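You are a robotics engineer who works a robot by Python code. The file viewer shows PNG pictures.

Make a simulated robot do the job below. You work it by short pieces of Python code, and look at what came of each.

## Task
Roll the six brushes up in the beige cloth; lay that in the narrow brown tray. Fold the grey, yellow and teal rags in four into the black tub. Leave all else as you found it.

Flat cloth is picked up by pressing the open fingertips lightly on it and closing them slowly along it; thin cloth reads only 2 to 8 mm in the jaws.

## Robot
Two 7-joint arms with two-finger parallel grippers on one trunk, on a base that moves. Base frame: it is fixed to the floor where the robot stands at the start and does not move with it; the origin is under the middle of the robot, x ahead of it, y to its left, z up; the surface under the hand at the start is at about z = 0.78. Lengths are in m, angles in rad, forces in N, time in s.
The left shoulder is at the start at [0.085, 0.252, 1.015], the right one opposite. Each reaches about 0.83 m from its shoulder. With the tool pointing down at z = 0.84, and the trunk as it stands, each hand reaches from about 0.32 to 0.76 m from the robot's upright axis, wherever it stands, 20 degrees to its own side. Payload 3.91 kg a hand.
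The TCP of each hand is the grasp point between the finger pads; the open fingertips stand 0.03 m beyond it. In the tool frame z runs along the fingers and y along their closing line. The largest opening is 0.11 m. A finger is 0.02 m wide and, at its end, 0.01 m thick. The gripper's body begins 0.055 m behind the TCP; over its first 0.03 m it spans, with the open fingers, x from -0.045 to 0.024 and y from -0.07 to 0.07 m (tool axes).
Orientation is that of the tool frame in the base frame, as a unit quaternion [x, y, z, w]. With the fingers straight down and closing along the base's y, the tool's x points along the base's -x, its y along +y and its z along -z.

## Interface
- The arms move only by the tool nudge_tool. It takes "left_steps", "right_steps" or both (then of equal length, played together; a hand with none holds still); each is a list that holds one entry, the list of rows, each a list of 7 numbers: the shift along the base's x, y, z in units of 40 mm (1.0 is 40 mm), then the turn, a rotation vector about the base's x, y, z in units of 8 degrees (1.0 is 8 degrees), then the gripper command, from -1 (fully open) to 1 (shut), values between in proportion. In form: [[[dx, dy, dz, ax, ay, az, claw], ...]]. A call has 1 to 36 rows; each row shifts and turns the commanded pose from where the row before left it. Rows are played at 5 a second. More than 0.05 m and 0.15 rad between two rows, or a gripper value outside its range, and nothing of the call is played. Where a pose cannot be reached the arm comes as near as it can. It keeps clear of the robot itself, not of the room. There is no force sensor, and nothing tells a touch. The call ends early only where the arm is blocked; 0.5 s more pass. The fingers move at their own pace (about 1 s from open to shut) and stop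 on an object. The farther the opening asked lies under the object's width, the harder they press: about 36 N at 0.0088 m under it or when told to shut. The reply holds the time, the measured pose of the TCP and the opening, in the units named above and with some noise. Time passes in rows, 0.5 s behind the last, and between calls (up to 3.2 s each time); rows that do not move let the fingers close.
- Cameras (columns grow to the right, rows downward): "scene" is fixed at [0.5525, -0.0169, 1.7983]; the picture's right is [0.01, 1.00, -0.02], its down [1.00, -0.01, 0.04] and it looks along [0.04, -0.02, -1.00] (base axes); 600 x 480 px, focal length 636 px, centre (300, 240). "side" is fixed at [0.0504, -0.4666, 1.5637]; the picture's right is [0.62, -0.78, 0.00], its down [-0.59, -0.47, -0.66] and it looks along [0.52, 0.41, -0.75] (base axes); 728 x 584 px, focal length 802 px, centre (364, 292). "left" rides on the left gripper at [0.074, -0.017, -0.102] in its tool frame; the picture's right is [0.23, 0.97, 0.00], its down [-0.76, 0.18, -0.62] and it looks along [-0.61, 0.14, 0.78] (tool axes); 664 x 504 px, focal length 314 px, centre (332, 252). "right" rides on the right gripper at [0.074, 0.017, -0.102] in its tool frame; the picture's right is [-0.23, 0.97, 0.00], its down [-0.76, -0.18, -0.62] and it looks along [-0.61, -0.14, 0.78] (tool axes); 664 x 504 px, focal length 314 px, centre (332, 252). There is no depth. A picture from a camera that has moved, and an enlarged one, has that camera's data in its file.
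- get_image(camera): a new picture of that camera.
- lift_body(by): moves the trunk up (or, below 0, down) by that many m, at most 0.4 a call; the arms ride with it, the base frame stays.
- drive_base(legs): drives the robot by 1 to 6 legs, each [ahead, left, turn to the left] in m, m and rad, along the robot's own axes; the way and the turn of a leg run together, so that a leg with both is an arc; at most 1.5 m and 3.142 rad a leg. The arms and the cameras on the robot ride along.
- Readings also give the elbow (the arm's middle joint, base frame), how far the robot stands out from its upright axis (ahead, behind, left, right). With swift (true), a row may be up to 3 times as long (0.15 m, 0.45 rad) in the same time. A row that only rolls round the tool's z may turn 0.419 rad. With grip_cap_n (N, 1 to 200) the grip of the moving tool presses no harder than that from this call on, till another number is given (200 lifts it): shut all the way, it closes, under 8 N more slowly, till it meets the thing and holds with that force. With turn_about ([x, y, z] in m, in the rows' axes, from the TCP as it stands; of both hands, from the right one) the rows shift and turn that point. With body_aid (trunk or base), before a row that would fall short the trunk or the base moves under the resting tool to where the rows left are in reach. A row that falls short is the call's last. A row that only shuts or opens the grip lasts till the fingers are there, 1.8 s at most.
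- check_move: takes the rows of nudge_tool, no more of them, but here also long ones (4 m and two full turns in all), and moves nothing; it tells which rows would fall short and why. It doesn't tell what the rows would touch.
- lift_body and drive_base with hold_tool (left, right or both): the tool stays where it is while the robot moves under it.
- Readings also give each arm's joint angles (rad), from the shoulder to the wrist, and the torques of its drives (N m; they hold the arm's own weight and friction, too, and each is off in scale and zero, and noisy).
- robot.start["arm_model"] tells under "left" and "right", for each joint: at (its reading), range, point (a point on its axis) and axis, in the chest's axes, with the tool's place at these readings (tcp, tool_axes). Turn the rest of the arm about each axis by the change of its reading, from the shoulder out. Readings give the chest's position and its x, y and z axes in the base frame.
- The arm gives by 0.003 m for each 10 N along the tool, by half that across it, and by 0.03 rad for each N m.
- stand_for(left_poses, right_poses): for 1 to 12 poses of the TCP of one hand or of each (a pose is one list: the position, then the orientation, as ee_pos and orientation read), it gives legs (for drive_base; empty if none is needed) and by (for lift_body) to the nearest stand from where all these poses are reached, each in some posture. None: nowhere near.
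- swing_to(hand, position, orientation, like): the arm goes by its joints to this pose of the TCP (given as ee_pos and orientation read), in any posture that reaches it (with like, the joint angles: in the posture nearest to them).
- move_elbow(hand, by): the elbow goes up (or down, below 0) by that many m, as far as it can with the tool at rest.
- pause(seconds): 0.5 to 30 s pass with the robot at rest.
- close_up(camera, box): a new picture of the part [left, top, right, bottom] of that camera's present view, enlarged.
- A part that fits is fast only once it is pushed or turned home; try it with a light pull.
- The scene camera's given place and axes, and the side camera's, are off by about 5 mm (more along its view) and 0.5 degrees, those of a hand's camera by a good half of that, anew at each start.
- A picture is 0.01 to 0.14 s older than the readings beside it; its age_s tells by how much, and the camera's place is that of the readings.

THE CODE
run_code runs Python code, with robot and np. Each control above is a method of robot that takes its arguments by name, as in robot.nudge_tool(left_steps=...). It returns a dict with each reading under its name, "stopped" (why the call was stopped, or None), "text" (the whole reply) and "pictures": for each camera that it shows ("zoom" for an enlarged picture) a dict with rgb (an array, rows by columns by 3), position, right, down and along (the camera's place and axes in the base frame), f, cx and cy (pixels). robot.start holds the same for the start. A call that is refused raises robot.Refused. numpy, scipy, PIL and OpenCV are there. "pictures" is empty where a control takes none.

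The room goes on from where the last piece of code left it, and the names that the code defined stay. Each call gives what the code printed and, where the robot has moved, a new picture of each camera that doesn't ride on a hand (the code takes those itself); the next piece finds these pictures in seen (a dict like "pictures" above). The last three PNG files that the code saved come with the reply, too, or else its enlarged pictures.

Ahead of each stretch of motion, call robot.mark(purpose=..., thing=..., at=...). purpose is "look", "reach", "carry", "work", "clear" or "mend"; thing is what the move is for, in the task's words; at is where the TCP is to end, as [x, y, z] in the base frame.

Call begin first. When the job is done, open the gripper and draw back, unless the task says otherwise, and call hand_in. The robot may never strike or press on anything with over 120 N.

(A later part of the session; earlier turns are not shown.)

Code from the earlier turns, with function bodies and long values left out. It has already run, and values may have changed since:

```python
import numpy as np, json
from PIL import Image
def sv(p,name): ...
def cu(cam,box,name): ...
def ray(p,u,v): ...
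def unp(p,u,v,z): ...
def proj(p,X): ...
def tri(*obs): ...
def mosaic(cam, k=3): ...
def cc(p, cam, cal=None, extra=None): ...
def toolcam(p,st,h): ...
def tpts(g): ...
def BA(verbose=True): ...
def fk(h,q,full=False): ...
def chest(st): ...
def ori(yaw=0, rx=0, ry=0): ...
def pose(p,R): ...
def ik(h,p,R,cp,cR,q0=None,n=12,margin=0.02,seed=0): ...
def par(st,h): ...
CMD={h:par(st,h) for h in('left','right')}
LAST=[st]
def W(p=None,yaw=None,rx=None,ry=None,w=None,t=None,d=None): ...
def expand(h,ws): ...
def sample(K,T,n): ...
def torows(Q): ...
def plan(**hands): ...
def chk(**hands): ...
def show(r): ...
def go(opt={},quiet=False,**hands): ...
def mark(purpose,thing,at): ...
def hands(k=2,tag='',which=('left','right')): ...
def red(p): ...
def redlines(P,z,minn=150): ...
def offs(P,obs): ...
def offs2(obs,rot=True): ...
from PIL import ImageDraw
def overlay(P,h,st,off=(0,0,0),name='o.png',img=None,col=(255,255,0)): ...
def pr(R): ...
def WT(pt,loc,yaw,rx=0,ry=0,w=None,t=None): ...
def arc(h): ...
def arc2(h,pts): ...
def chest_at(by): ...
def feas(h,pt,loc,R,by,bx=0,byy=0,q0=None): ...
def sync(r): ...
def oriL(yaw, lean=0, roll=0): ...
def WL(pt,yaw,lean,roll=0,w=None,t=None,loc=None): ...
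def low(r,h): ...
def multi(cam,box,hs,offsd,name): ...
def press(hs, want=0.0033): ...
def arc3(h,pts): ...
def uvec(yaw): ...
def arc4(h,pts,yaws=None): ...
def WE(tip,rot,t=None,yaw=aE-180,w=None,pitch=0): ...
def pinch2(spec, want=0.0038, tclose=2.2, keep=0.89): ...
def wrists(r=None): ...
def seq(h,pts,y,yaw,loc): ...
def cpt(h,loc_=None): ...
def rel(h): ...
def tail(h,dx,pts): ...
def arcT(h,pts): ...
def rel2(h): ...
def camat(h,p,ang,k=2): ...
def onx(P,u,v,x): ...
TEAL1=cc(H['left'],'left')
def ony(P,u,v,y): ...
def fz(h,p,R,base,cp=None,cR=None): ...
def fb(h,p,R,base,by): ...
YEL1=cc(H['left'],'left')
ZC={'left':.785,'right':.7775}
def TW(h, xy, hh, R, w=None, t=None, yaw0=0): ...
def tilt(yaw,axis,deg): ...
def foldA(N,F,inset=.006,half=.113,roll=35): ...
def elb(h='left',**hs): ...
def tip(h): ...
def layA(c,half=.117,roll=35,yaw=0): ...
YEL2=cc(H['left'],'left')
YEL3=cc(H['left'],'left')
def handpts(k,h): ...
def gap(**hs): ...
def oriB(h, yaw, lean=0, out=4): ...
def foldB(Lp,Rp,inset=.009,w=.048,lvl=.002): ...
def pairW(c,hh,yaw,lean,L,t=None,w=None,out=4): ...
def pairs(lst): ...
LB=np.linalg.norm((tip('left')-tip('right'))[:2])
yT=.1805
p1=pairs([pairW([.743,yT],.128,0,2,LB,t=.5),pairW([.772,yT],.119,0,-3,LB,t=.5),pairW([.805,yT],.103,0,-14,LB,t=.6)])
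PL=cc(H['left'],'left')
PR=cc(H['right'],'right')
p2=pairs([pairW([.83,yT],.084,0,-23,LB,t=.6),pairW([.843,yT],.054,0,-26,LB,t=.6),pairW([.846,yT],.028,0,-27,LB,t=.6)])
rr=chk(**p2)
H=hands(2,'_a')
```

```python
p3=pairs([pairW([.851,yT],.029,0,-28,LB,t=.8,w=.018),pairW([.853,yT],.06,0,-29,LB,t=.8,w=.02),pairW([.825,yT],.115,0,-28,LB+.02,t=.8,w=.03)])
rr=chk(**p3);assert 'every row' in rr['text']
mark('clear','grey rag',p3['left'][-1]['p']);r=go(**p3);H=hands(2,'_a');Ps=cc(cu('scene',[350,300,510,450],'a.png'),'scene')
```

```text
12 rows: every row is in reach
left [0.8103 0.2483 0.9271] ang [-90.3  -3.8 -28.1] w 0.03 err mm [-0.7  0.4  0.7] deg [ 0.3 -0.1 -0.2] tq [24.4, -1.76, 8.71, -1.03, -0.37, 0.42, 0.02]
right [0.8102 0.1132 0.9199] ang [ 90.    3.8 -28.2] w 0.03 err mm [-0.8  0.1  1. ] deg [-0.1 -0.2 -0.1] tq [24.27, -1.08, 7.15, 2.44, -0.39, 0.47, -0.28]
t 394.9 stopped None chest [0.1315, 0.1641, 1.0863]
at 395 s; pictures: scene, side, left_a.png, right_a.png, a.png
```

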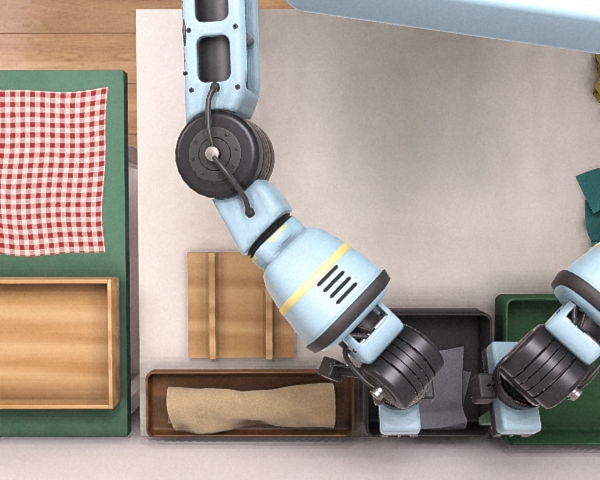

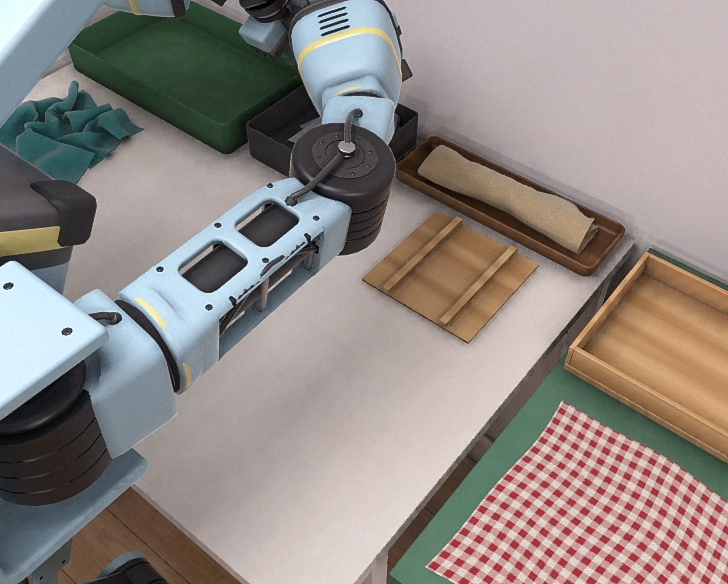

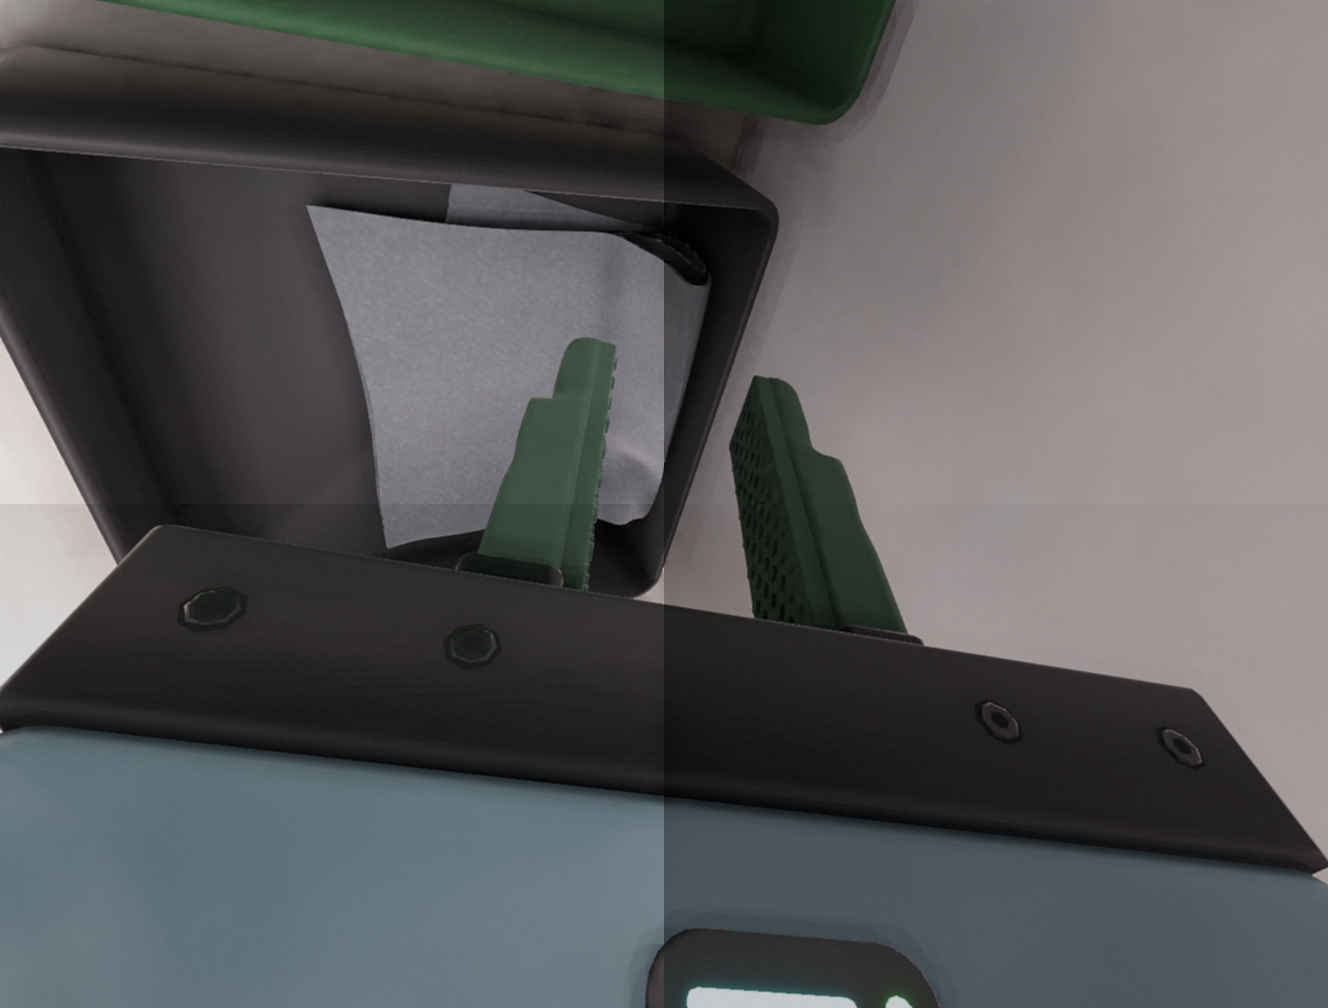

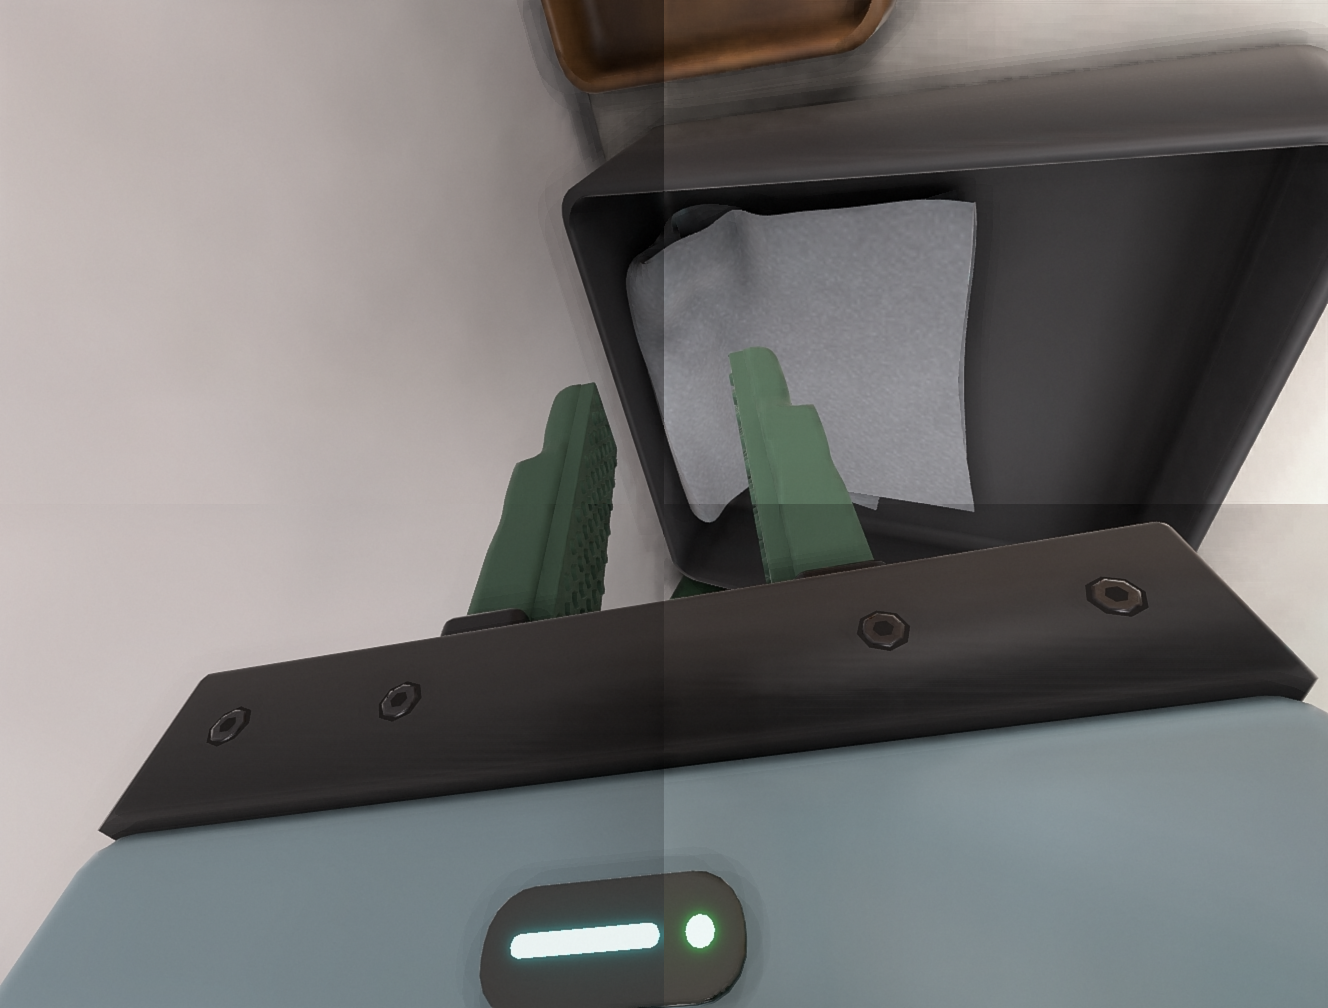

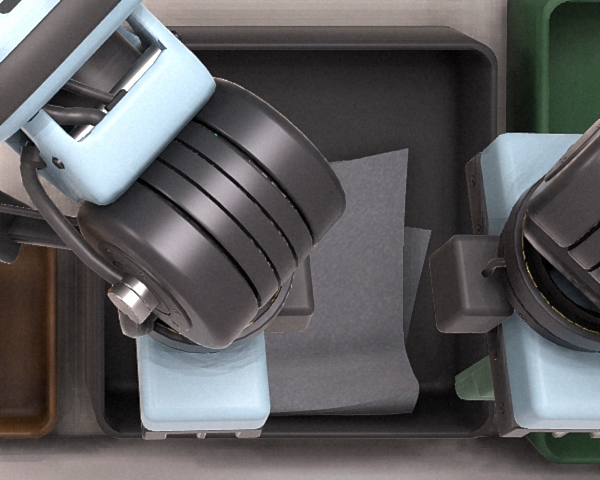

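```python
PL=cc(H['left'],'left');PR=cc(H['right'],'right')
print('top L',tri((PL,307,205),(PR,974,511),(Ps,408,149)),'top R',tri((PR,975,203),(PL,387,547)))
print('bot L',tri((PR,877,510),(Ps,431,229)))
print('loop L',tri((PL,706,284),(PR,708,521),(Ps,417,412)),'loop R',tri((PR,632,265),(PL,628,524)))
Pz=cc(cu('left',[200,70,400,190],'a.png'),'left');Pz2=cc(cu('right',[290,70,510,200],'b.png'),'right')
```

```text
top L (array([0.7612, 0.2424, 0.7875]), [0.0023, 0.0026, 0.0039]) top R (array([0.7709, 0.1062, 0.8045]), [0.0002, 0.0002])
bot L (array([0.8052, 0.2613, 0.774 ]), [0.0006, 0.0006])
loop L (array([0.8767, 0.238 , 0.8256]), [0.003, 0.0072, 0.0055]) loop R (array([0.8745, 0.113 , 0.8236]), [0.0007, 0.0007])
at 395 s; pictures: a.png, b.png
```

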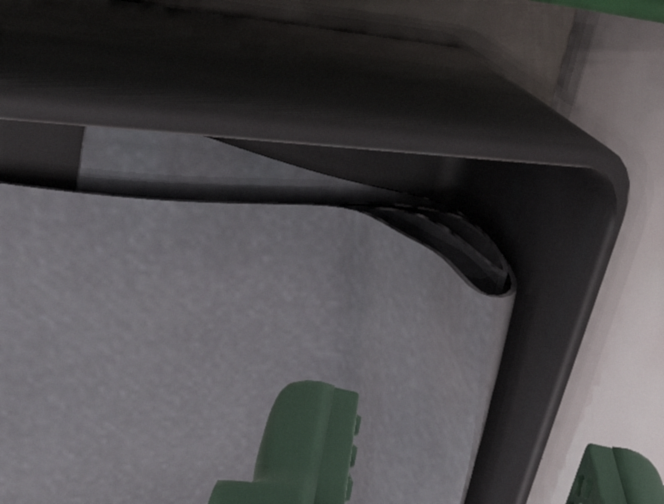

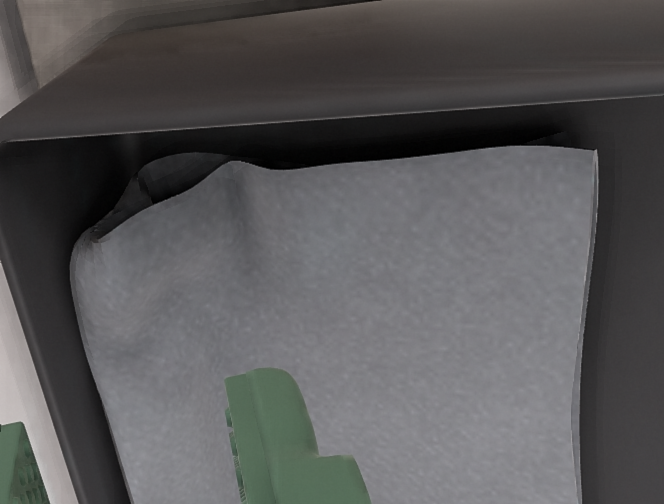

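```python
dn=pairs([pairW([.828,.177],.06,0,-24,.112,t=.8,w=0),pairW([.828,.176],.018,0,-20,.108,t=1.0)])
rr=chk(**dn);g=gap(**dn);assert 'every row' in rr['text'] and g>.015
mark('mend','grey rag',dn['left'][-1]['p']);r=go(**dn)
H=hands(1,'_a')
```

```text
9 rows: every row is in reach
hand gap min 0.027 at 9 of 10
left [0.817  0.2322 0.8317] ang [-90.2  -4.  -20.2] w 0.0 err mm [-0.8  0.1  0.6] deg [ 0.1 -0.2 -0.2] tq [24.6, -2.1, 6.37, -0.02, -0.31, 0.42, 0.06]
right [0.8173 0.1195 0.8246] ang [ 89.9   4.  -20.1] w 0.0 err mm [-0.5 -0.4  1. ] deg [ 0.  -0.1 -0. ] tq [24.97, -2.06, 4.37, 3.1, -0.32, 0.33, -0.25]
t 397.1 stopped None chest [0.1315, 0.1639, 1.0863]
at 397 s; pictures: scene, side, left_a.png, right_a.png
```

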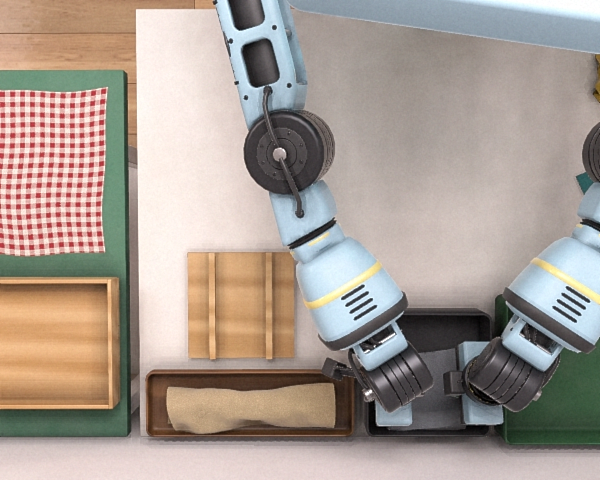

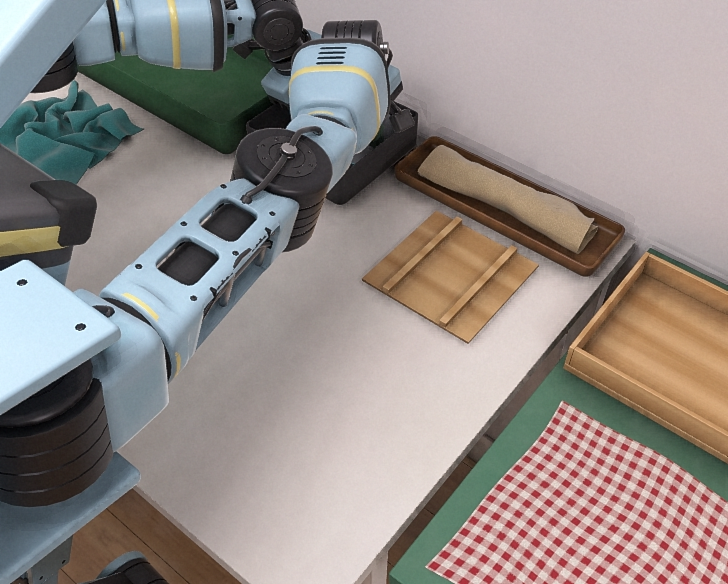

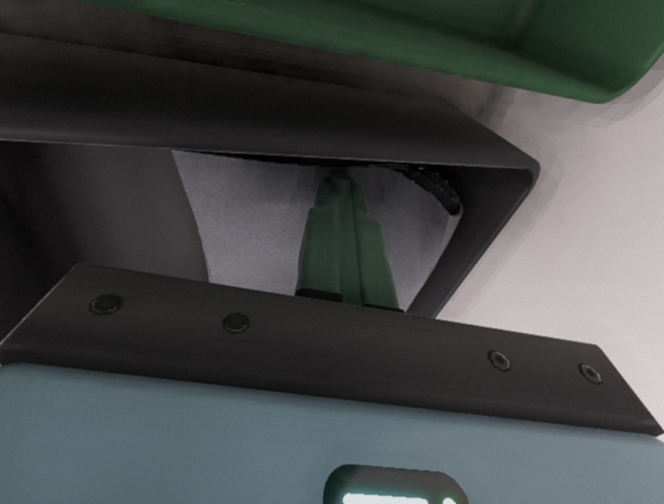

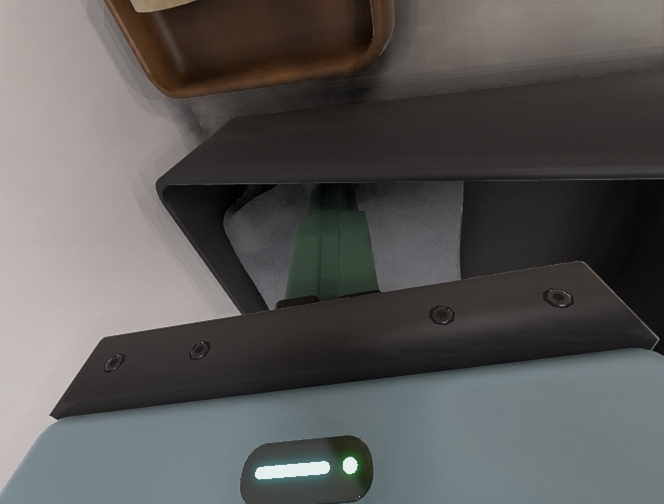

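```python
def touch(hs,step=.002,need=.0008,maxd=.016):
    r=LAST[0];b={h:r[h+'_ee_pos'][2]-CMD[h][2] for h in hs};act=list(hs);d=0
    while act and d<maxd:
        r=go(quiet=True,**{h:[W(d=[0,0,-step],t=.2)] for h in act});d+=step
        for h in list(act):
            e_=r[h+'_ee_pos'][2]-CMD[h][2]-b[h];print(h,round(d,4),'press',round(e_*1e3,1),'tq',r[h+'_joint torques'][:4],'tip z',round(r[h+'_ee_pos'][2]-CMD[h][2]+tip(h)[2]-ZC[h],4))
            if e_>need:act.remove(h)
    return r
r=touch(['left','right'],step=.0022)
```

```text
left 0.0022 press 0.0 tq [25.08, -3.19, 6.68, -0.38] tip z 0.0164
right 0.0022 press 0.1 tq [24.55, -2.39, 3.49, 2.59] tip z 0.0169
left 0.0044 press 0.1 tq [24.98, -3.05, 6.64, -0.27] tip z 0.0143
right 0.0044 press 0.1 tq [24.43, -2.63, 3.87, 2.68] tip z 0.0147
left 0.0066 press 0.6 tq [24.72, -3.01, 6.29, -0.22] tip z 0.0126
right 0.0066 press 0.2 tq [23.55, -2.58, 3.46, 2.14] tip z 0.0126
left 0.0088 press 1.0 tq [23.46, -2.91, 6.08, -0.13] tip z 0.0108
right 0.0088 press -0.1 tq [24.51, -2.28, 3.94, 2.91] tip z 0.0101
right 0.011 press 0.4 tq [23.89, -2.9, 4.16, 2.4] tip z 0.0084
right 0.0132 press 2.1 tq [21.92, -1.8, 3.4, 2.65] tip z 0.0079
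at 401 s; pictures: scene, side
```

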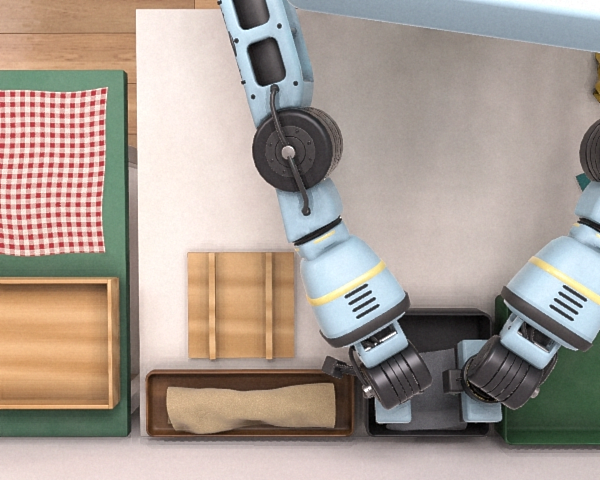

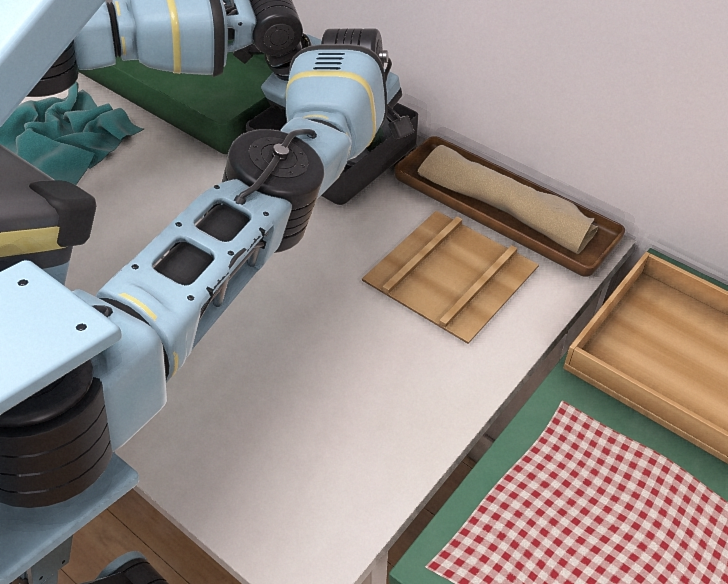

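```python
P0=cc(cu('scene',[350,290,510,440],'b.png'),'scene')
r=go(left=[W(d=[-.02,0,0],t=1.0)],right=[W(d=[-.02,0,.001],t=1.0)])
H=hands(1,'_a');Ps=cc(cu('scene',[350,290,510,440],'a.png'),'scene')
```

```text
left [0.7971 0.2324 0.8242] ang [-90.3  -4.  -20. ] w 0.0 err mm [-0.7  0.3  1.9] deg [ 0.1 -0.1 -0.3] tq [22.21, -2.7, 7.41, -0.86, -0.04, 0.14, -0.04]
right [0.7973 0.1204 0.8136] ang [ 90.    3.9 -20.2] w 0.0 err mm [-0.5  0.5  2.2] deg [-0.  -0.2 -0.1] tq [22.75, -2.66, 5.98, 2.43, -0.06, 0.06, -0.34]
t 402.3 stopped None chest [0.131, 0.1639, 1.0865]
at 402 s; pictures: scene, side, left_a.png, right_a.png, a.png
```

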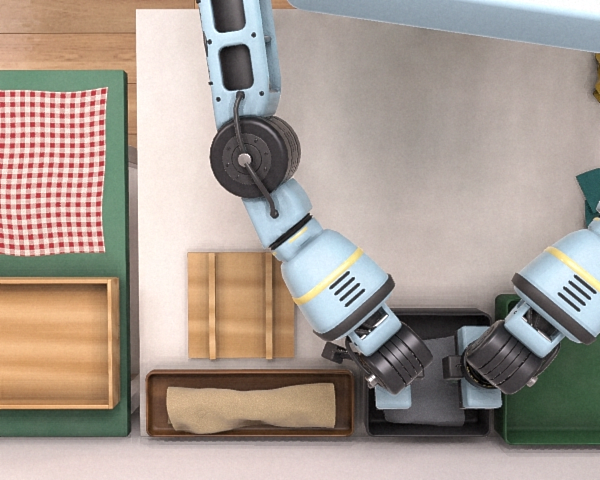

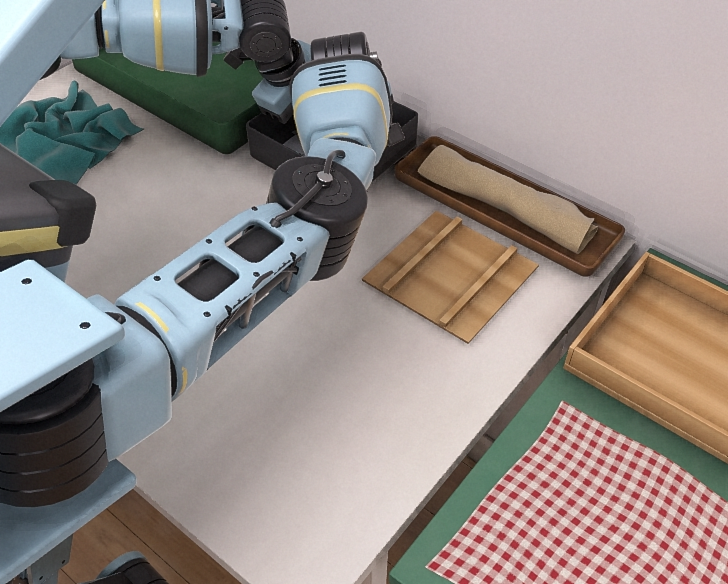

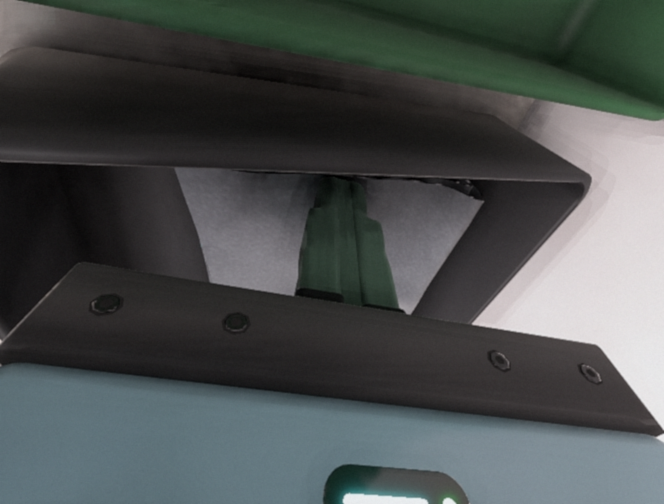

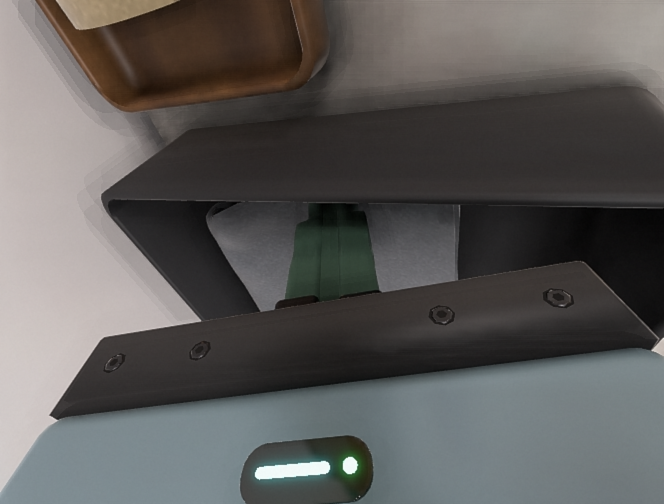

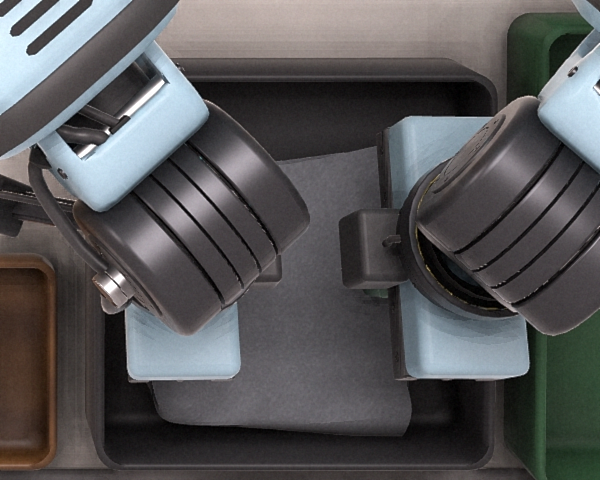

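```python
wl={h:[TW(h,tip(h)[:2]+[-.021,0],tip(h)[2]-ZC[h]-.0007,oriB(h,0,-15),t=1.1)] for h in('left','right')}
rr=chk(**wl);assert 'every row' in rr['text'];r=go(**wl)
out=pairs([pairW([.787,.176],.035,0,-15,.11,t=.6),pairW([.765,.178],.115,0,-15,.14,t=1.0,w=.03)])
rr=chk(**out);assert 'every row' in rr['text'];mark('clear','grey rag',out['left'][-1]['p']);r=go(**out)
H=hands(2,'_a');Ps=cc(cu('scene',[350,290,510,440],'a.png'),'scene')
```

```text
6 rows: every row is in reach
left [0.7786 0.232  0.8243] ang [-90.1  -3.9 -15. ] w 0.0 err mm [-0.7 -0.1  1.9] deg [ 0.2 -0.  -0. ] tq [21.62, -2.85, 7.17, -0.8, 0.02, -0.1, -0.03]
right [0.7789 0.1188 0.8134] ang [ 89.9   4.1 -15. ] w 0.0 err mm [-0.4 -1.1  1.9] deg [ 0.1  0.  -0.1] tq [22.74, -2.72, 6.02, 2.22, 0.02, -0.09, -0.29]
t 403.6 stopped None chest [0.1309, 0.1639, 1.0868]
8 rows: every row is in reach
left [0.7565 0.2511 0.9294] ang [-90.1  -4.3 -15.3] w 0.03 err mm [-0.8  1.   0.5] deg [-0.2 -0.3 -0.1] tq [23.58, -2.55, 9.49, -1.1, -0.21, 0.19, -0.02]
right [0.7565 0.106  0.9224] ang [ 90.1   3.9 -15.1] w 0.0302 err mm [-0.8  0.1  1. ] deg [-0.1 -0.1  0. ] tq [24.18, -1.87, 7.79, 2.1, -0.21, 0.18, -0.27]
t 405.7 stopped None chest [0.1313, 0.1641, 1.0866]
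at 406 s; pictures: scene, side, left_a.png, right_a.png, a.png
```

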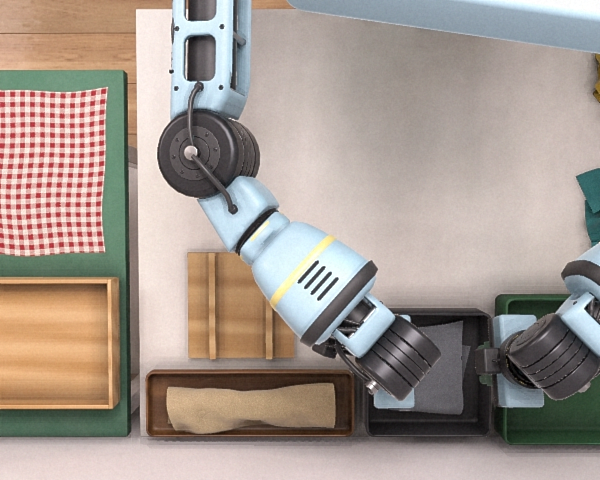

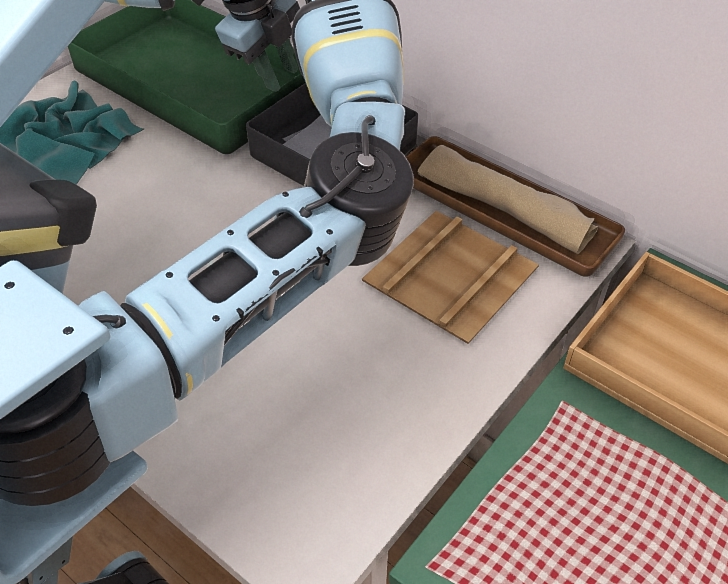

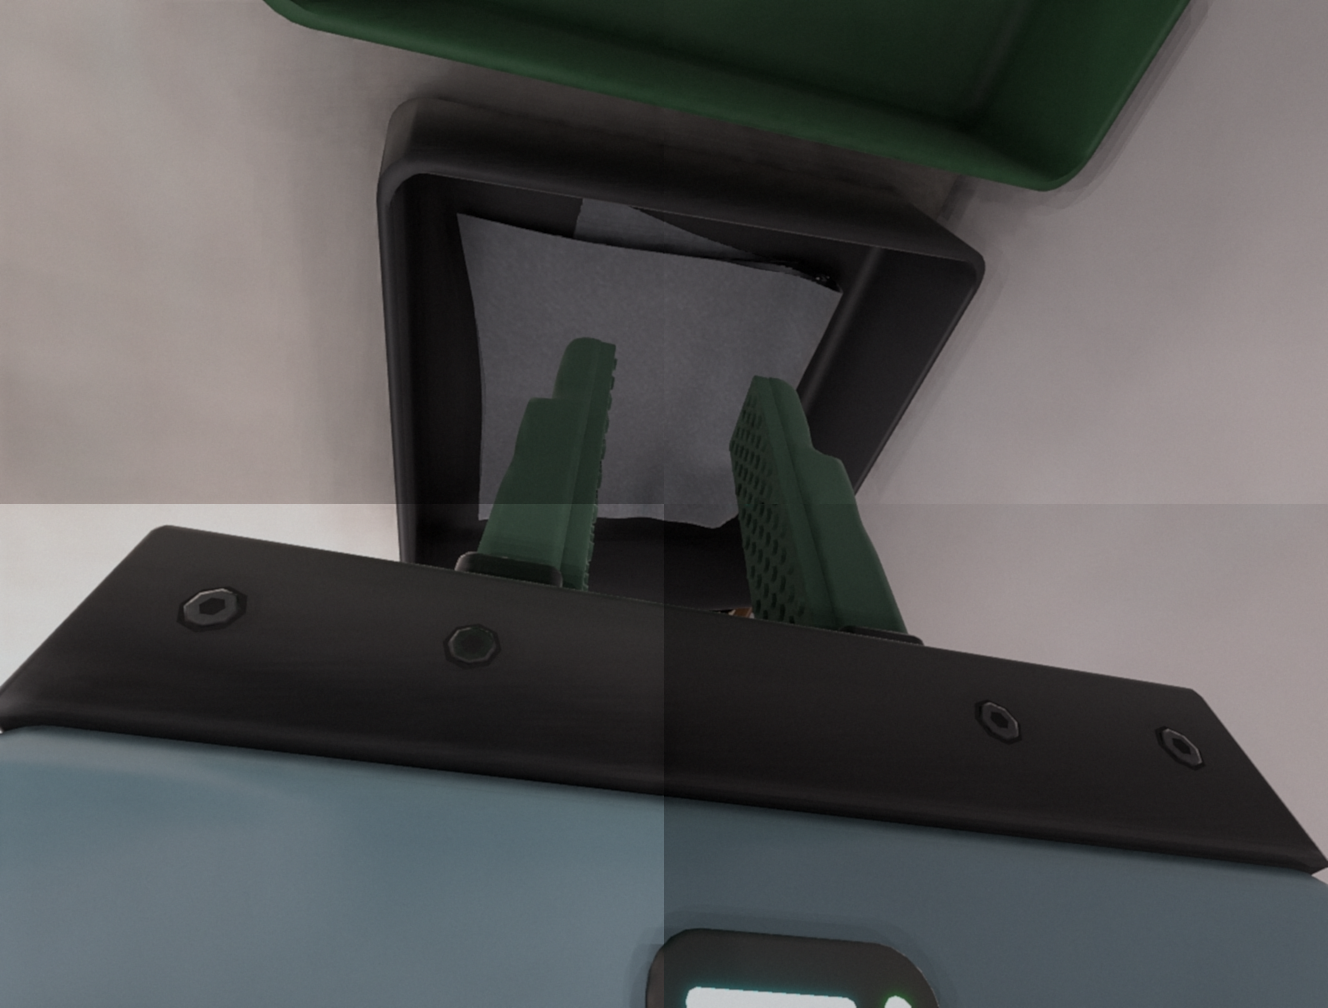

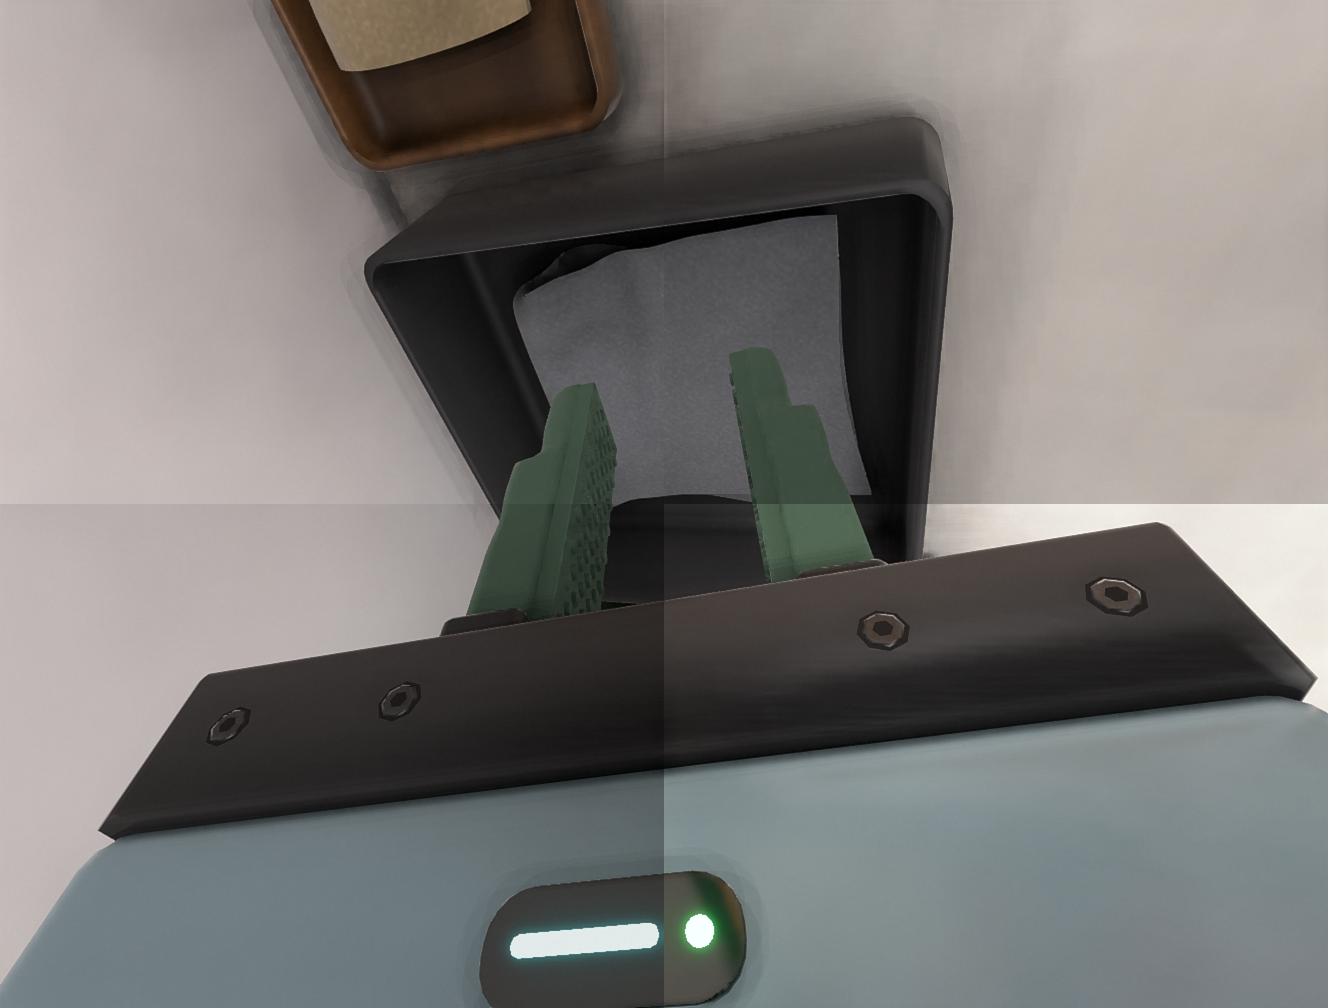

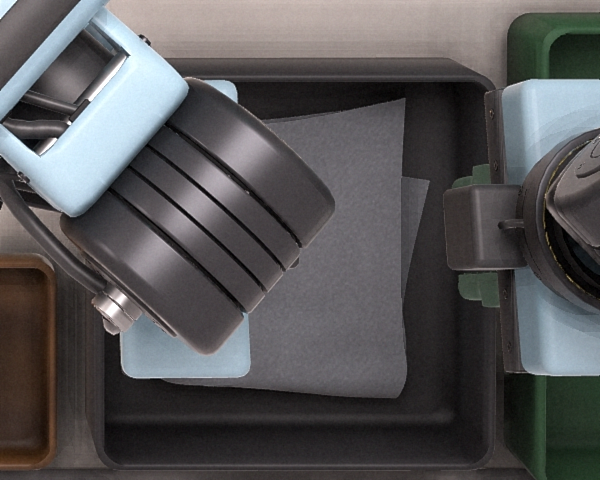

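```python
PL=cc(H['left'],'left');PR=cc(H['right'],'right')
print('top L',tri((PL,457,213),(PR,871,494),(Ps,405,98)),'top R',tri((PR,836,215),(PL,479,519)))
print('bot L',unp(Ps,429,180,.784).round(4),unp(Ps,402,177,.784).round(4),unp(Ps,404,290,.784).round(4),'fold L',tri((PL,840,291),(Ps,400,397)),'fold R',tri((PR,517,295),(PL,721,527)))
def bright(p,name,g=.5):
    a=p['rgb'].astype(float)/255;a=np.clip(a/np.percentile(a,98),0,1)**g;Image.fromarray((a*255).astype(np.uint8)).save(name)
p=robot.close_up(camera='left',box=[270,85,440,170])['pictures']['zoom'];bright(p,'a.png')
p=robot.close_up(camera='right',box=[245,85,435,170])['pictures']['zoom'];bright(p,'b.png')
p=robot.close_up(camera='scene',box=[420,310,500,420])['pictures']['zoom'];bright(p,'c.png')
```

```text
top L (array([0.7197, 0.2413, 0.7875]), [0.0023, 0.0025, 0.0037]) top R (array([0.7295, 0.1041, 0.8   ]), [0.0004, 0.0004])
bot L [0.7624 0.2578 0.784 ] [0.7607 0.2443 0.784 ] [0.8178 0.245  0.784 ] fold L (array([0.864 , 0.2366, 0.8049]), [0.0016, 0.0016]) fold R (array([0.8451, 0.1116, 0.8147]), [0.0016, 0.0016])
at 406 s; pictures: a.png, b.png, c.png
```

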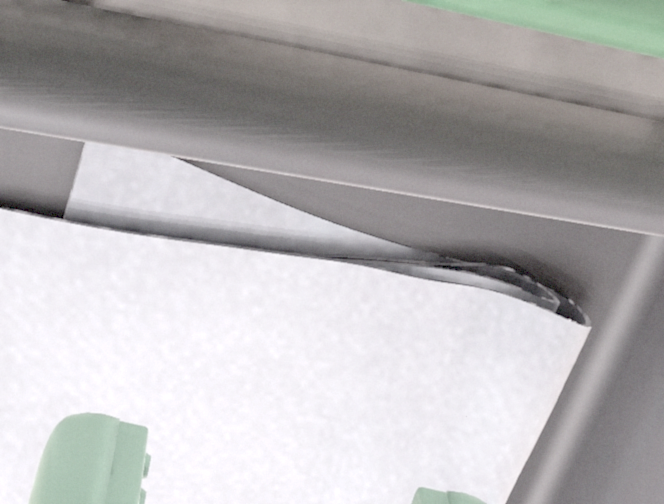

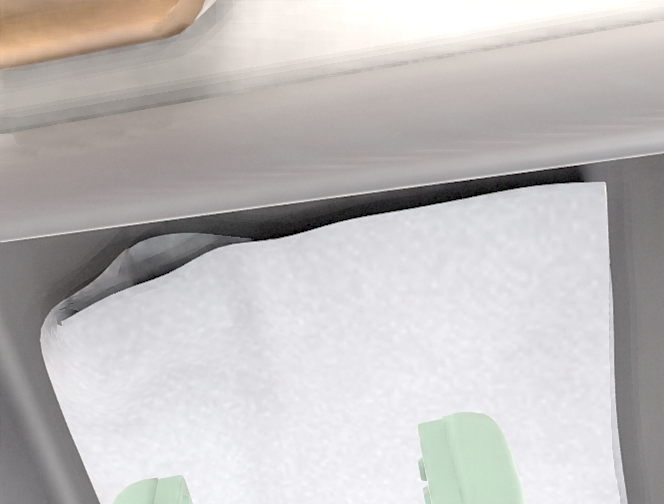

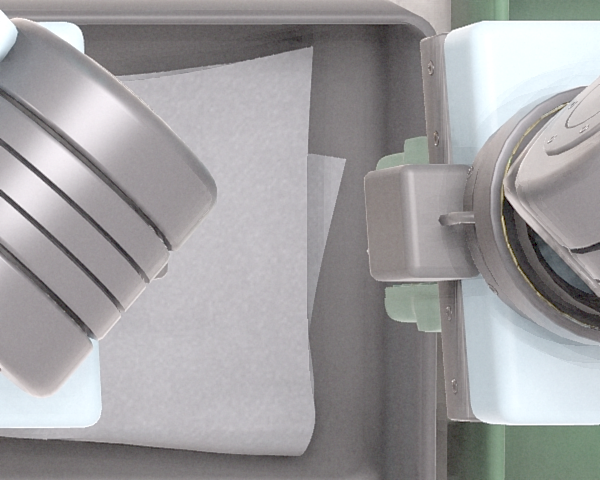

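```python
print('yellow FR',tri((YEL1,789,340),(YEL2,1058,555),(YEL3,1069,481)),unp(YEL1,789,340,.785).round(4))
print('yellow FL',tri((YEL1,1060,413),(YEL2,1284,593)),unp(YEL1,1060,413,.785).round(4))
print('yellow NR',tri((YEL2,1239,243),(YEL3,1253,229)),unp(YEL2,1239,243,.785).round(4))
print('yellow NL?',unp(YEL1,1328,45,.785).round(4),unp(YEL1,1310,0,.785).round(4))
print('top bits',tri((YEL1,783,200),(YEL2,1092,477)),tri((YEL1,946,33),(YEL2,1249,371)),tri((YEL1,820,333),(YEL2,1104,561)))
print('teal NR',unp(YEL1,645,433,.785).round(4),'teal NL',unp(YEL1,1011,504,.785).round(4),'flap',tri((YEL1,663,538),(TEAL1,1007,405)),'FR',unp(TEAL1,912,532,.785).round(4))
def topview(P,x0,x1,y0,y1,z,name,s=3000):
    import cv2
    xs=np.arange(x1,x0,-1/s);ys=np.arange(y1,y0,-1/s);X,Y=np.meshgrid(xs,ys,indexing='ij')
    d=np.stack([X,Y,np.full_like(X,z)],-1)-P['position'];zz=d@P['along']
    im=cv2.remap(P['rgb'],(P['cx']+P['f']*(d@P['right'])/zz).astype('f4'),(P['cy']+P['f']*(d@P['down'])/zz).astype('f4'),cv2.INTER_LINEAR)
    I=Image.fromarray(im);dr=ImageDraw.Draw(I)
    for x in np.arange(np.ceil(x0*20)/20,x1,.05):dr.line([(0,(x1-x)*s),(12,(x1-x)*s)],fill=(255,0,0));dr.text((14,(x1-x)*s-5),f'{x:.2f}',fill=(255,0,0))
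    for y in np.arange(np.ceil(y0*20)/20,y1,.05):dr.line([((y1-y)*s,0),((y1-y)*s,12)],fill=(255,0,0));dr.text(((y1-y)*s-10,14),f'{y:.2f}',fill=(255,0,0))
    I.save(name)
topview(YEL1,.22,.52,.42,.72,.785,'a.png');topview(YEL2,.22,.52,.42,.72,.785,'b.png');topview(TEAL1,.44,.74,.40,.70,.785,'c.png')
```

```text
yellow FR (array([0.4239, 0.4829, 0.783 ]), [0.0002, 0.001, 0.0012]) [0.4233 0.4821 0.785 ]
yellow FL (array([0.4299, 0.6331, 0.7837]), [0.0003, 0.0003]) [0.4292 0.6321 0.785 ]
yellow NR (array([0.2538, 0.457 , 0.7857]), [0.0013, 0.0013]) [0.2552 0.4576 0.785 ]
yellow NL? [0.2715 0.6326 0.785 ] [0.2625 0.6153 0.785 ]
top bits (array([0.3629, 0.4553, 0.7981]), [0.0003, 0.0003]) (array([0.3005, 0.4925, 0.7947]), [0.0003, 0.0003]) (array([0.4093, 0.4887, 0.8036]), [0.0005, 0.0005])
teal NR [0.4899 0.4262 0.785 ] teal NL [0.4889 0.6416 0.785 ] flap (array([0.5522, 0.4507, 0.795 ]), [0.0005, 0.0005]) FR [0.6466 0.4516 0.785 ]
at 406 s; pictures: a.png, b.png, c.png
```

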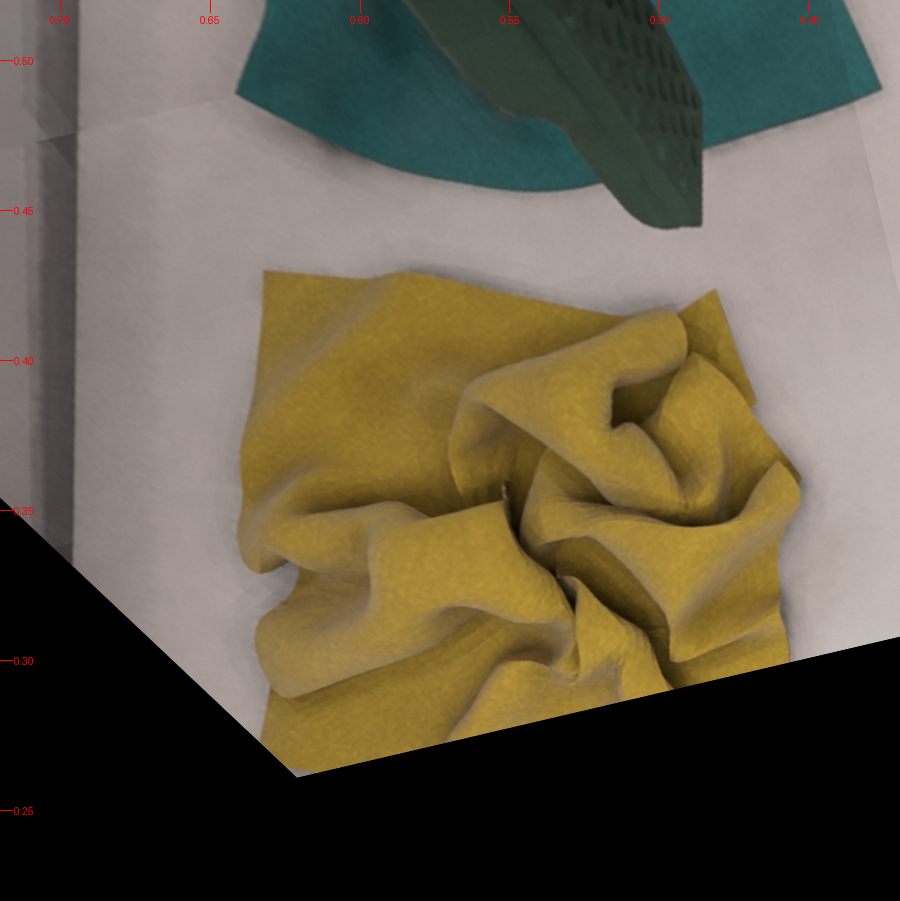

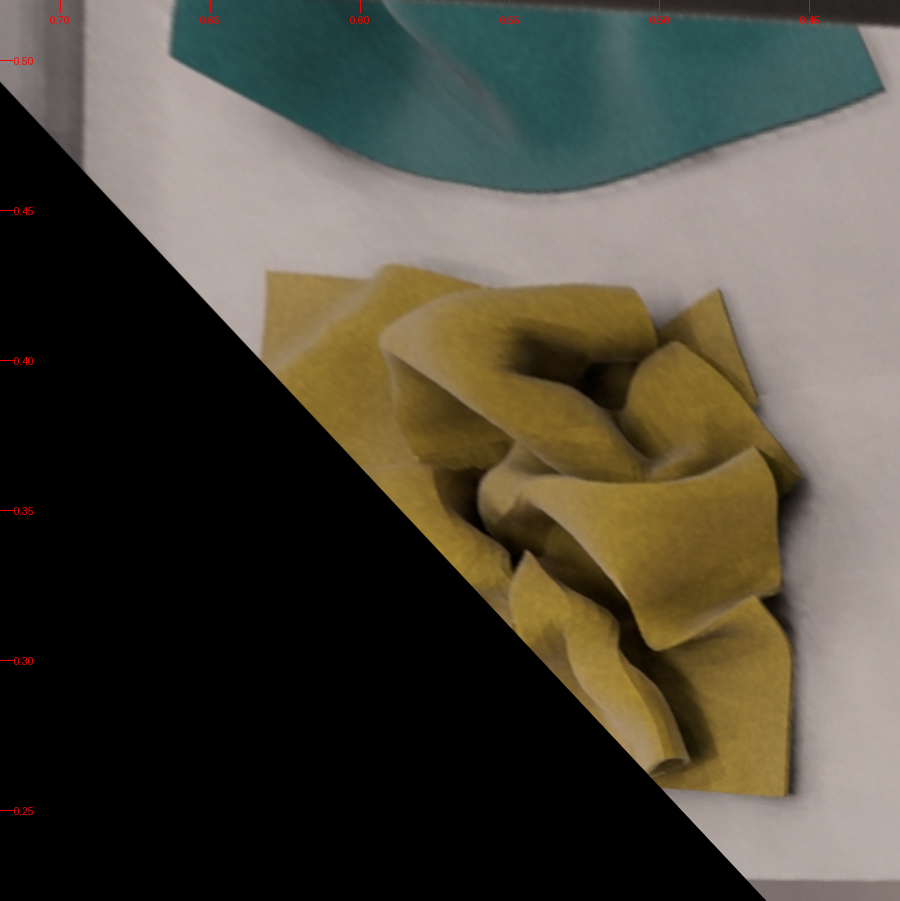

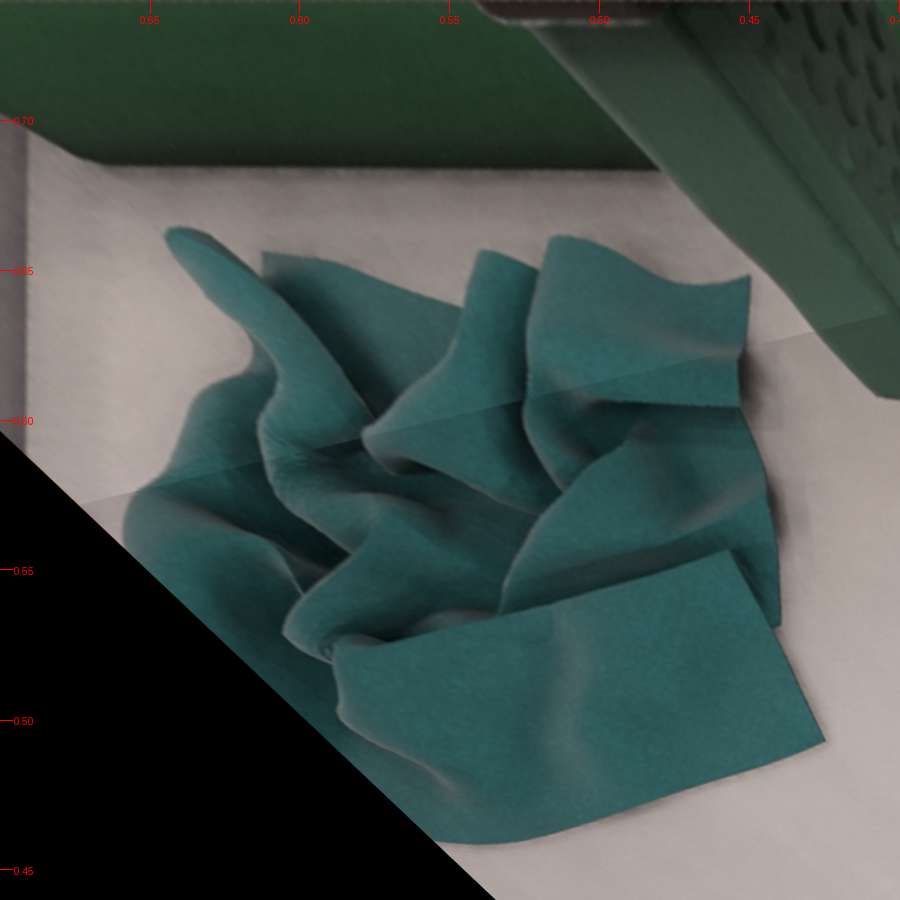

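```python
mark('reach','yellow rag',[.272,.468,.813])
r=robot.drive_base(legs=[[-.12,-.085,0]]);sync(r);print(r['stopped'],r['robot x, y, heading'],r['left_elbow']);assert not r['stopped']
wl=[W([.50,.30,.93],-55,0,-5,w=.015,t=1.3),W([.33,.43,.90],-12,0,0,w=0,t=1.6),W([.275,.466,.865],0,0,0,t=.9)]
wr=[W([.56,-.04,.92],60,0,-5,t=1.3),W([.47,-.10,.91],60,0,0,w=.044,t=1.6),W(t=.9)]
rr=chk(left=wl,right=wr);g=gap(left=wl,right=wr);o=elb(left=wl,right=wr)
rr=chk(left=wl+[W([.272,.468,.813]),W([.33,.37,.813]),W([.47,.14,.813])])
```

```text
None [-0.0465, 0.0805, -0.004] [0.359, 0.3839, 1.098]
19 rows: every row is in reach
hand gap min 0.059 at 0 of 20
left elbow y max 0.666 end [0.04  0.666 1.074] z min 1.074 wrist y max 0.466
34 rows: every row is in reach
at 407 s; pictures: scene, side
```

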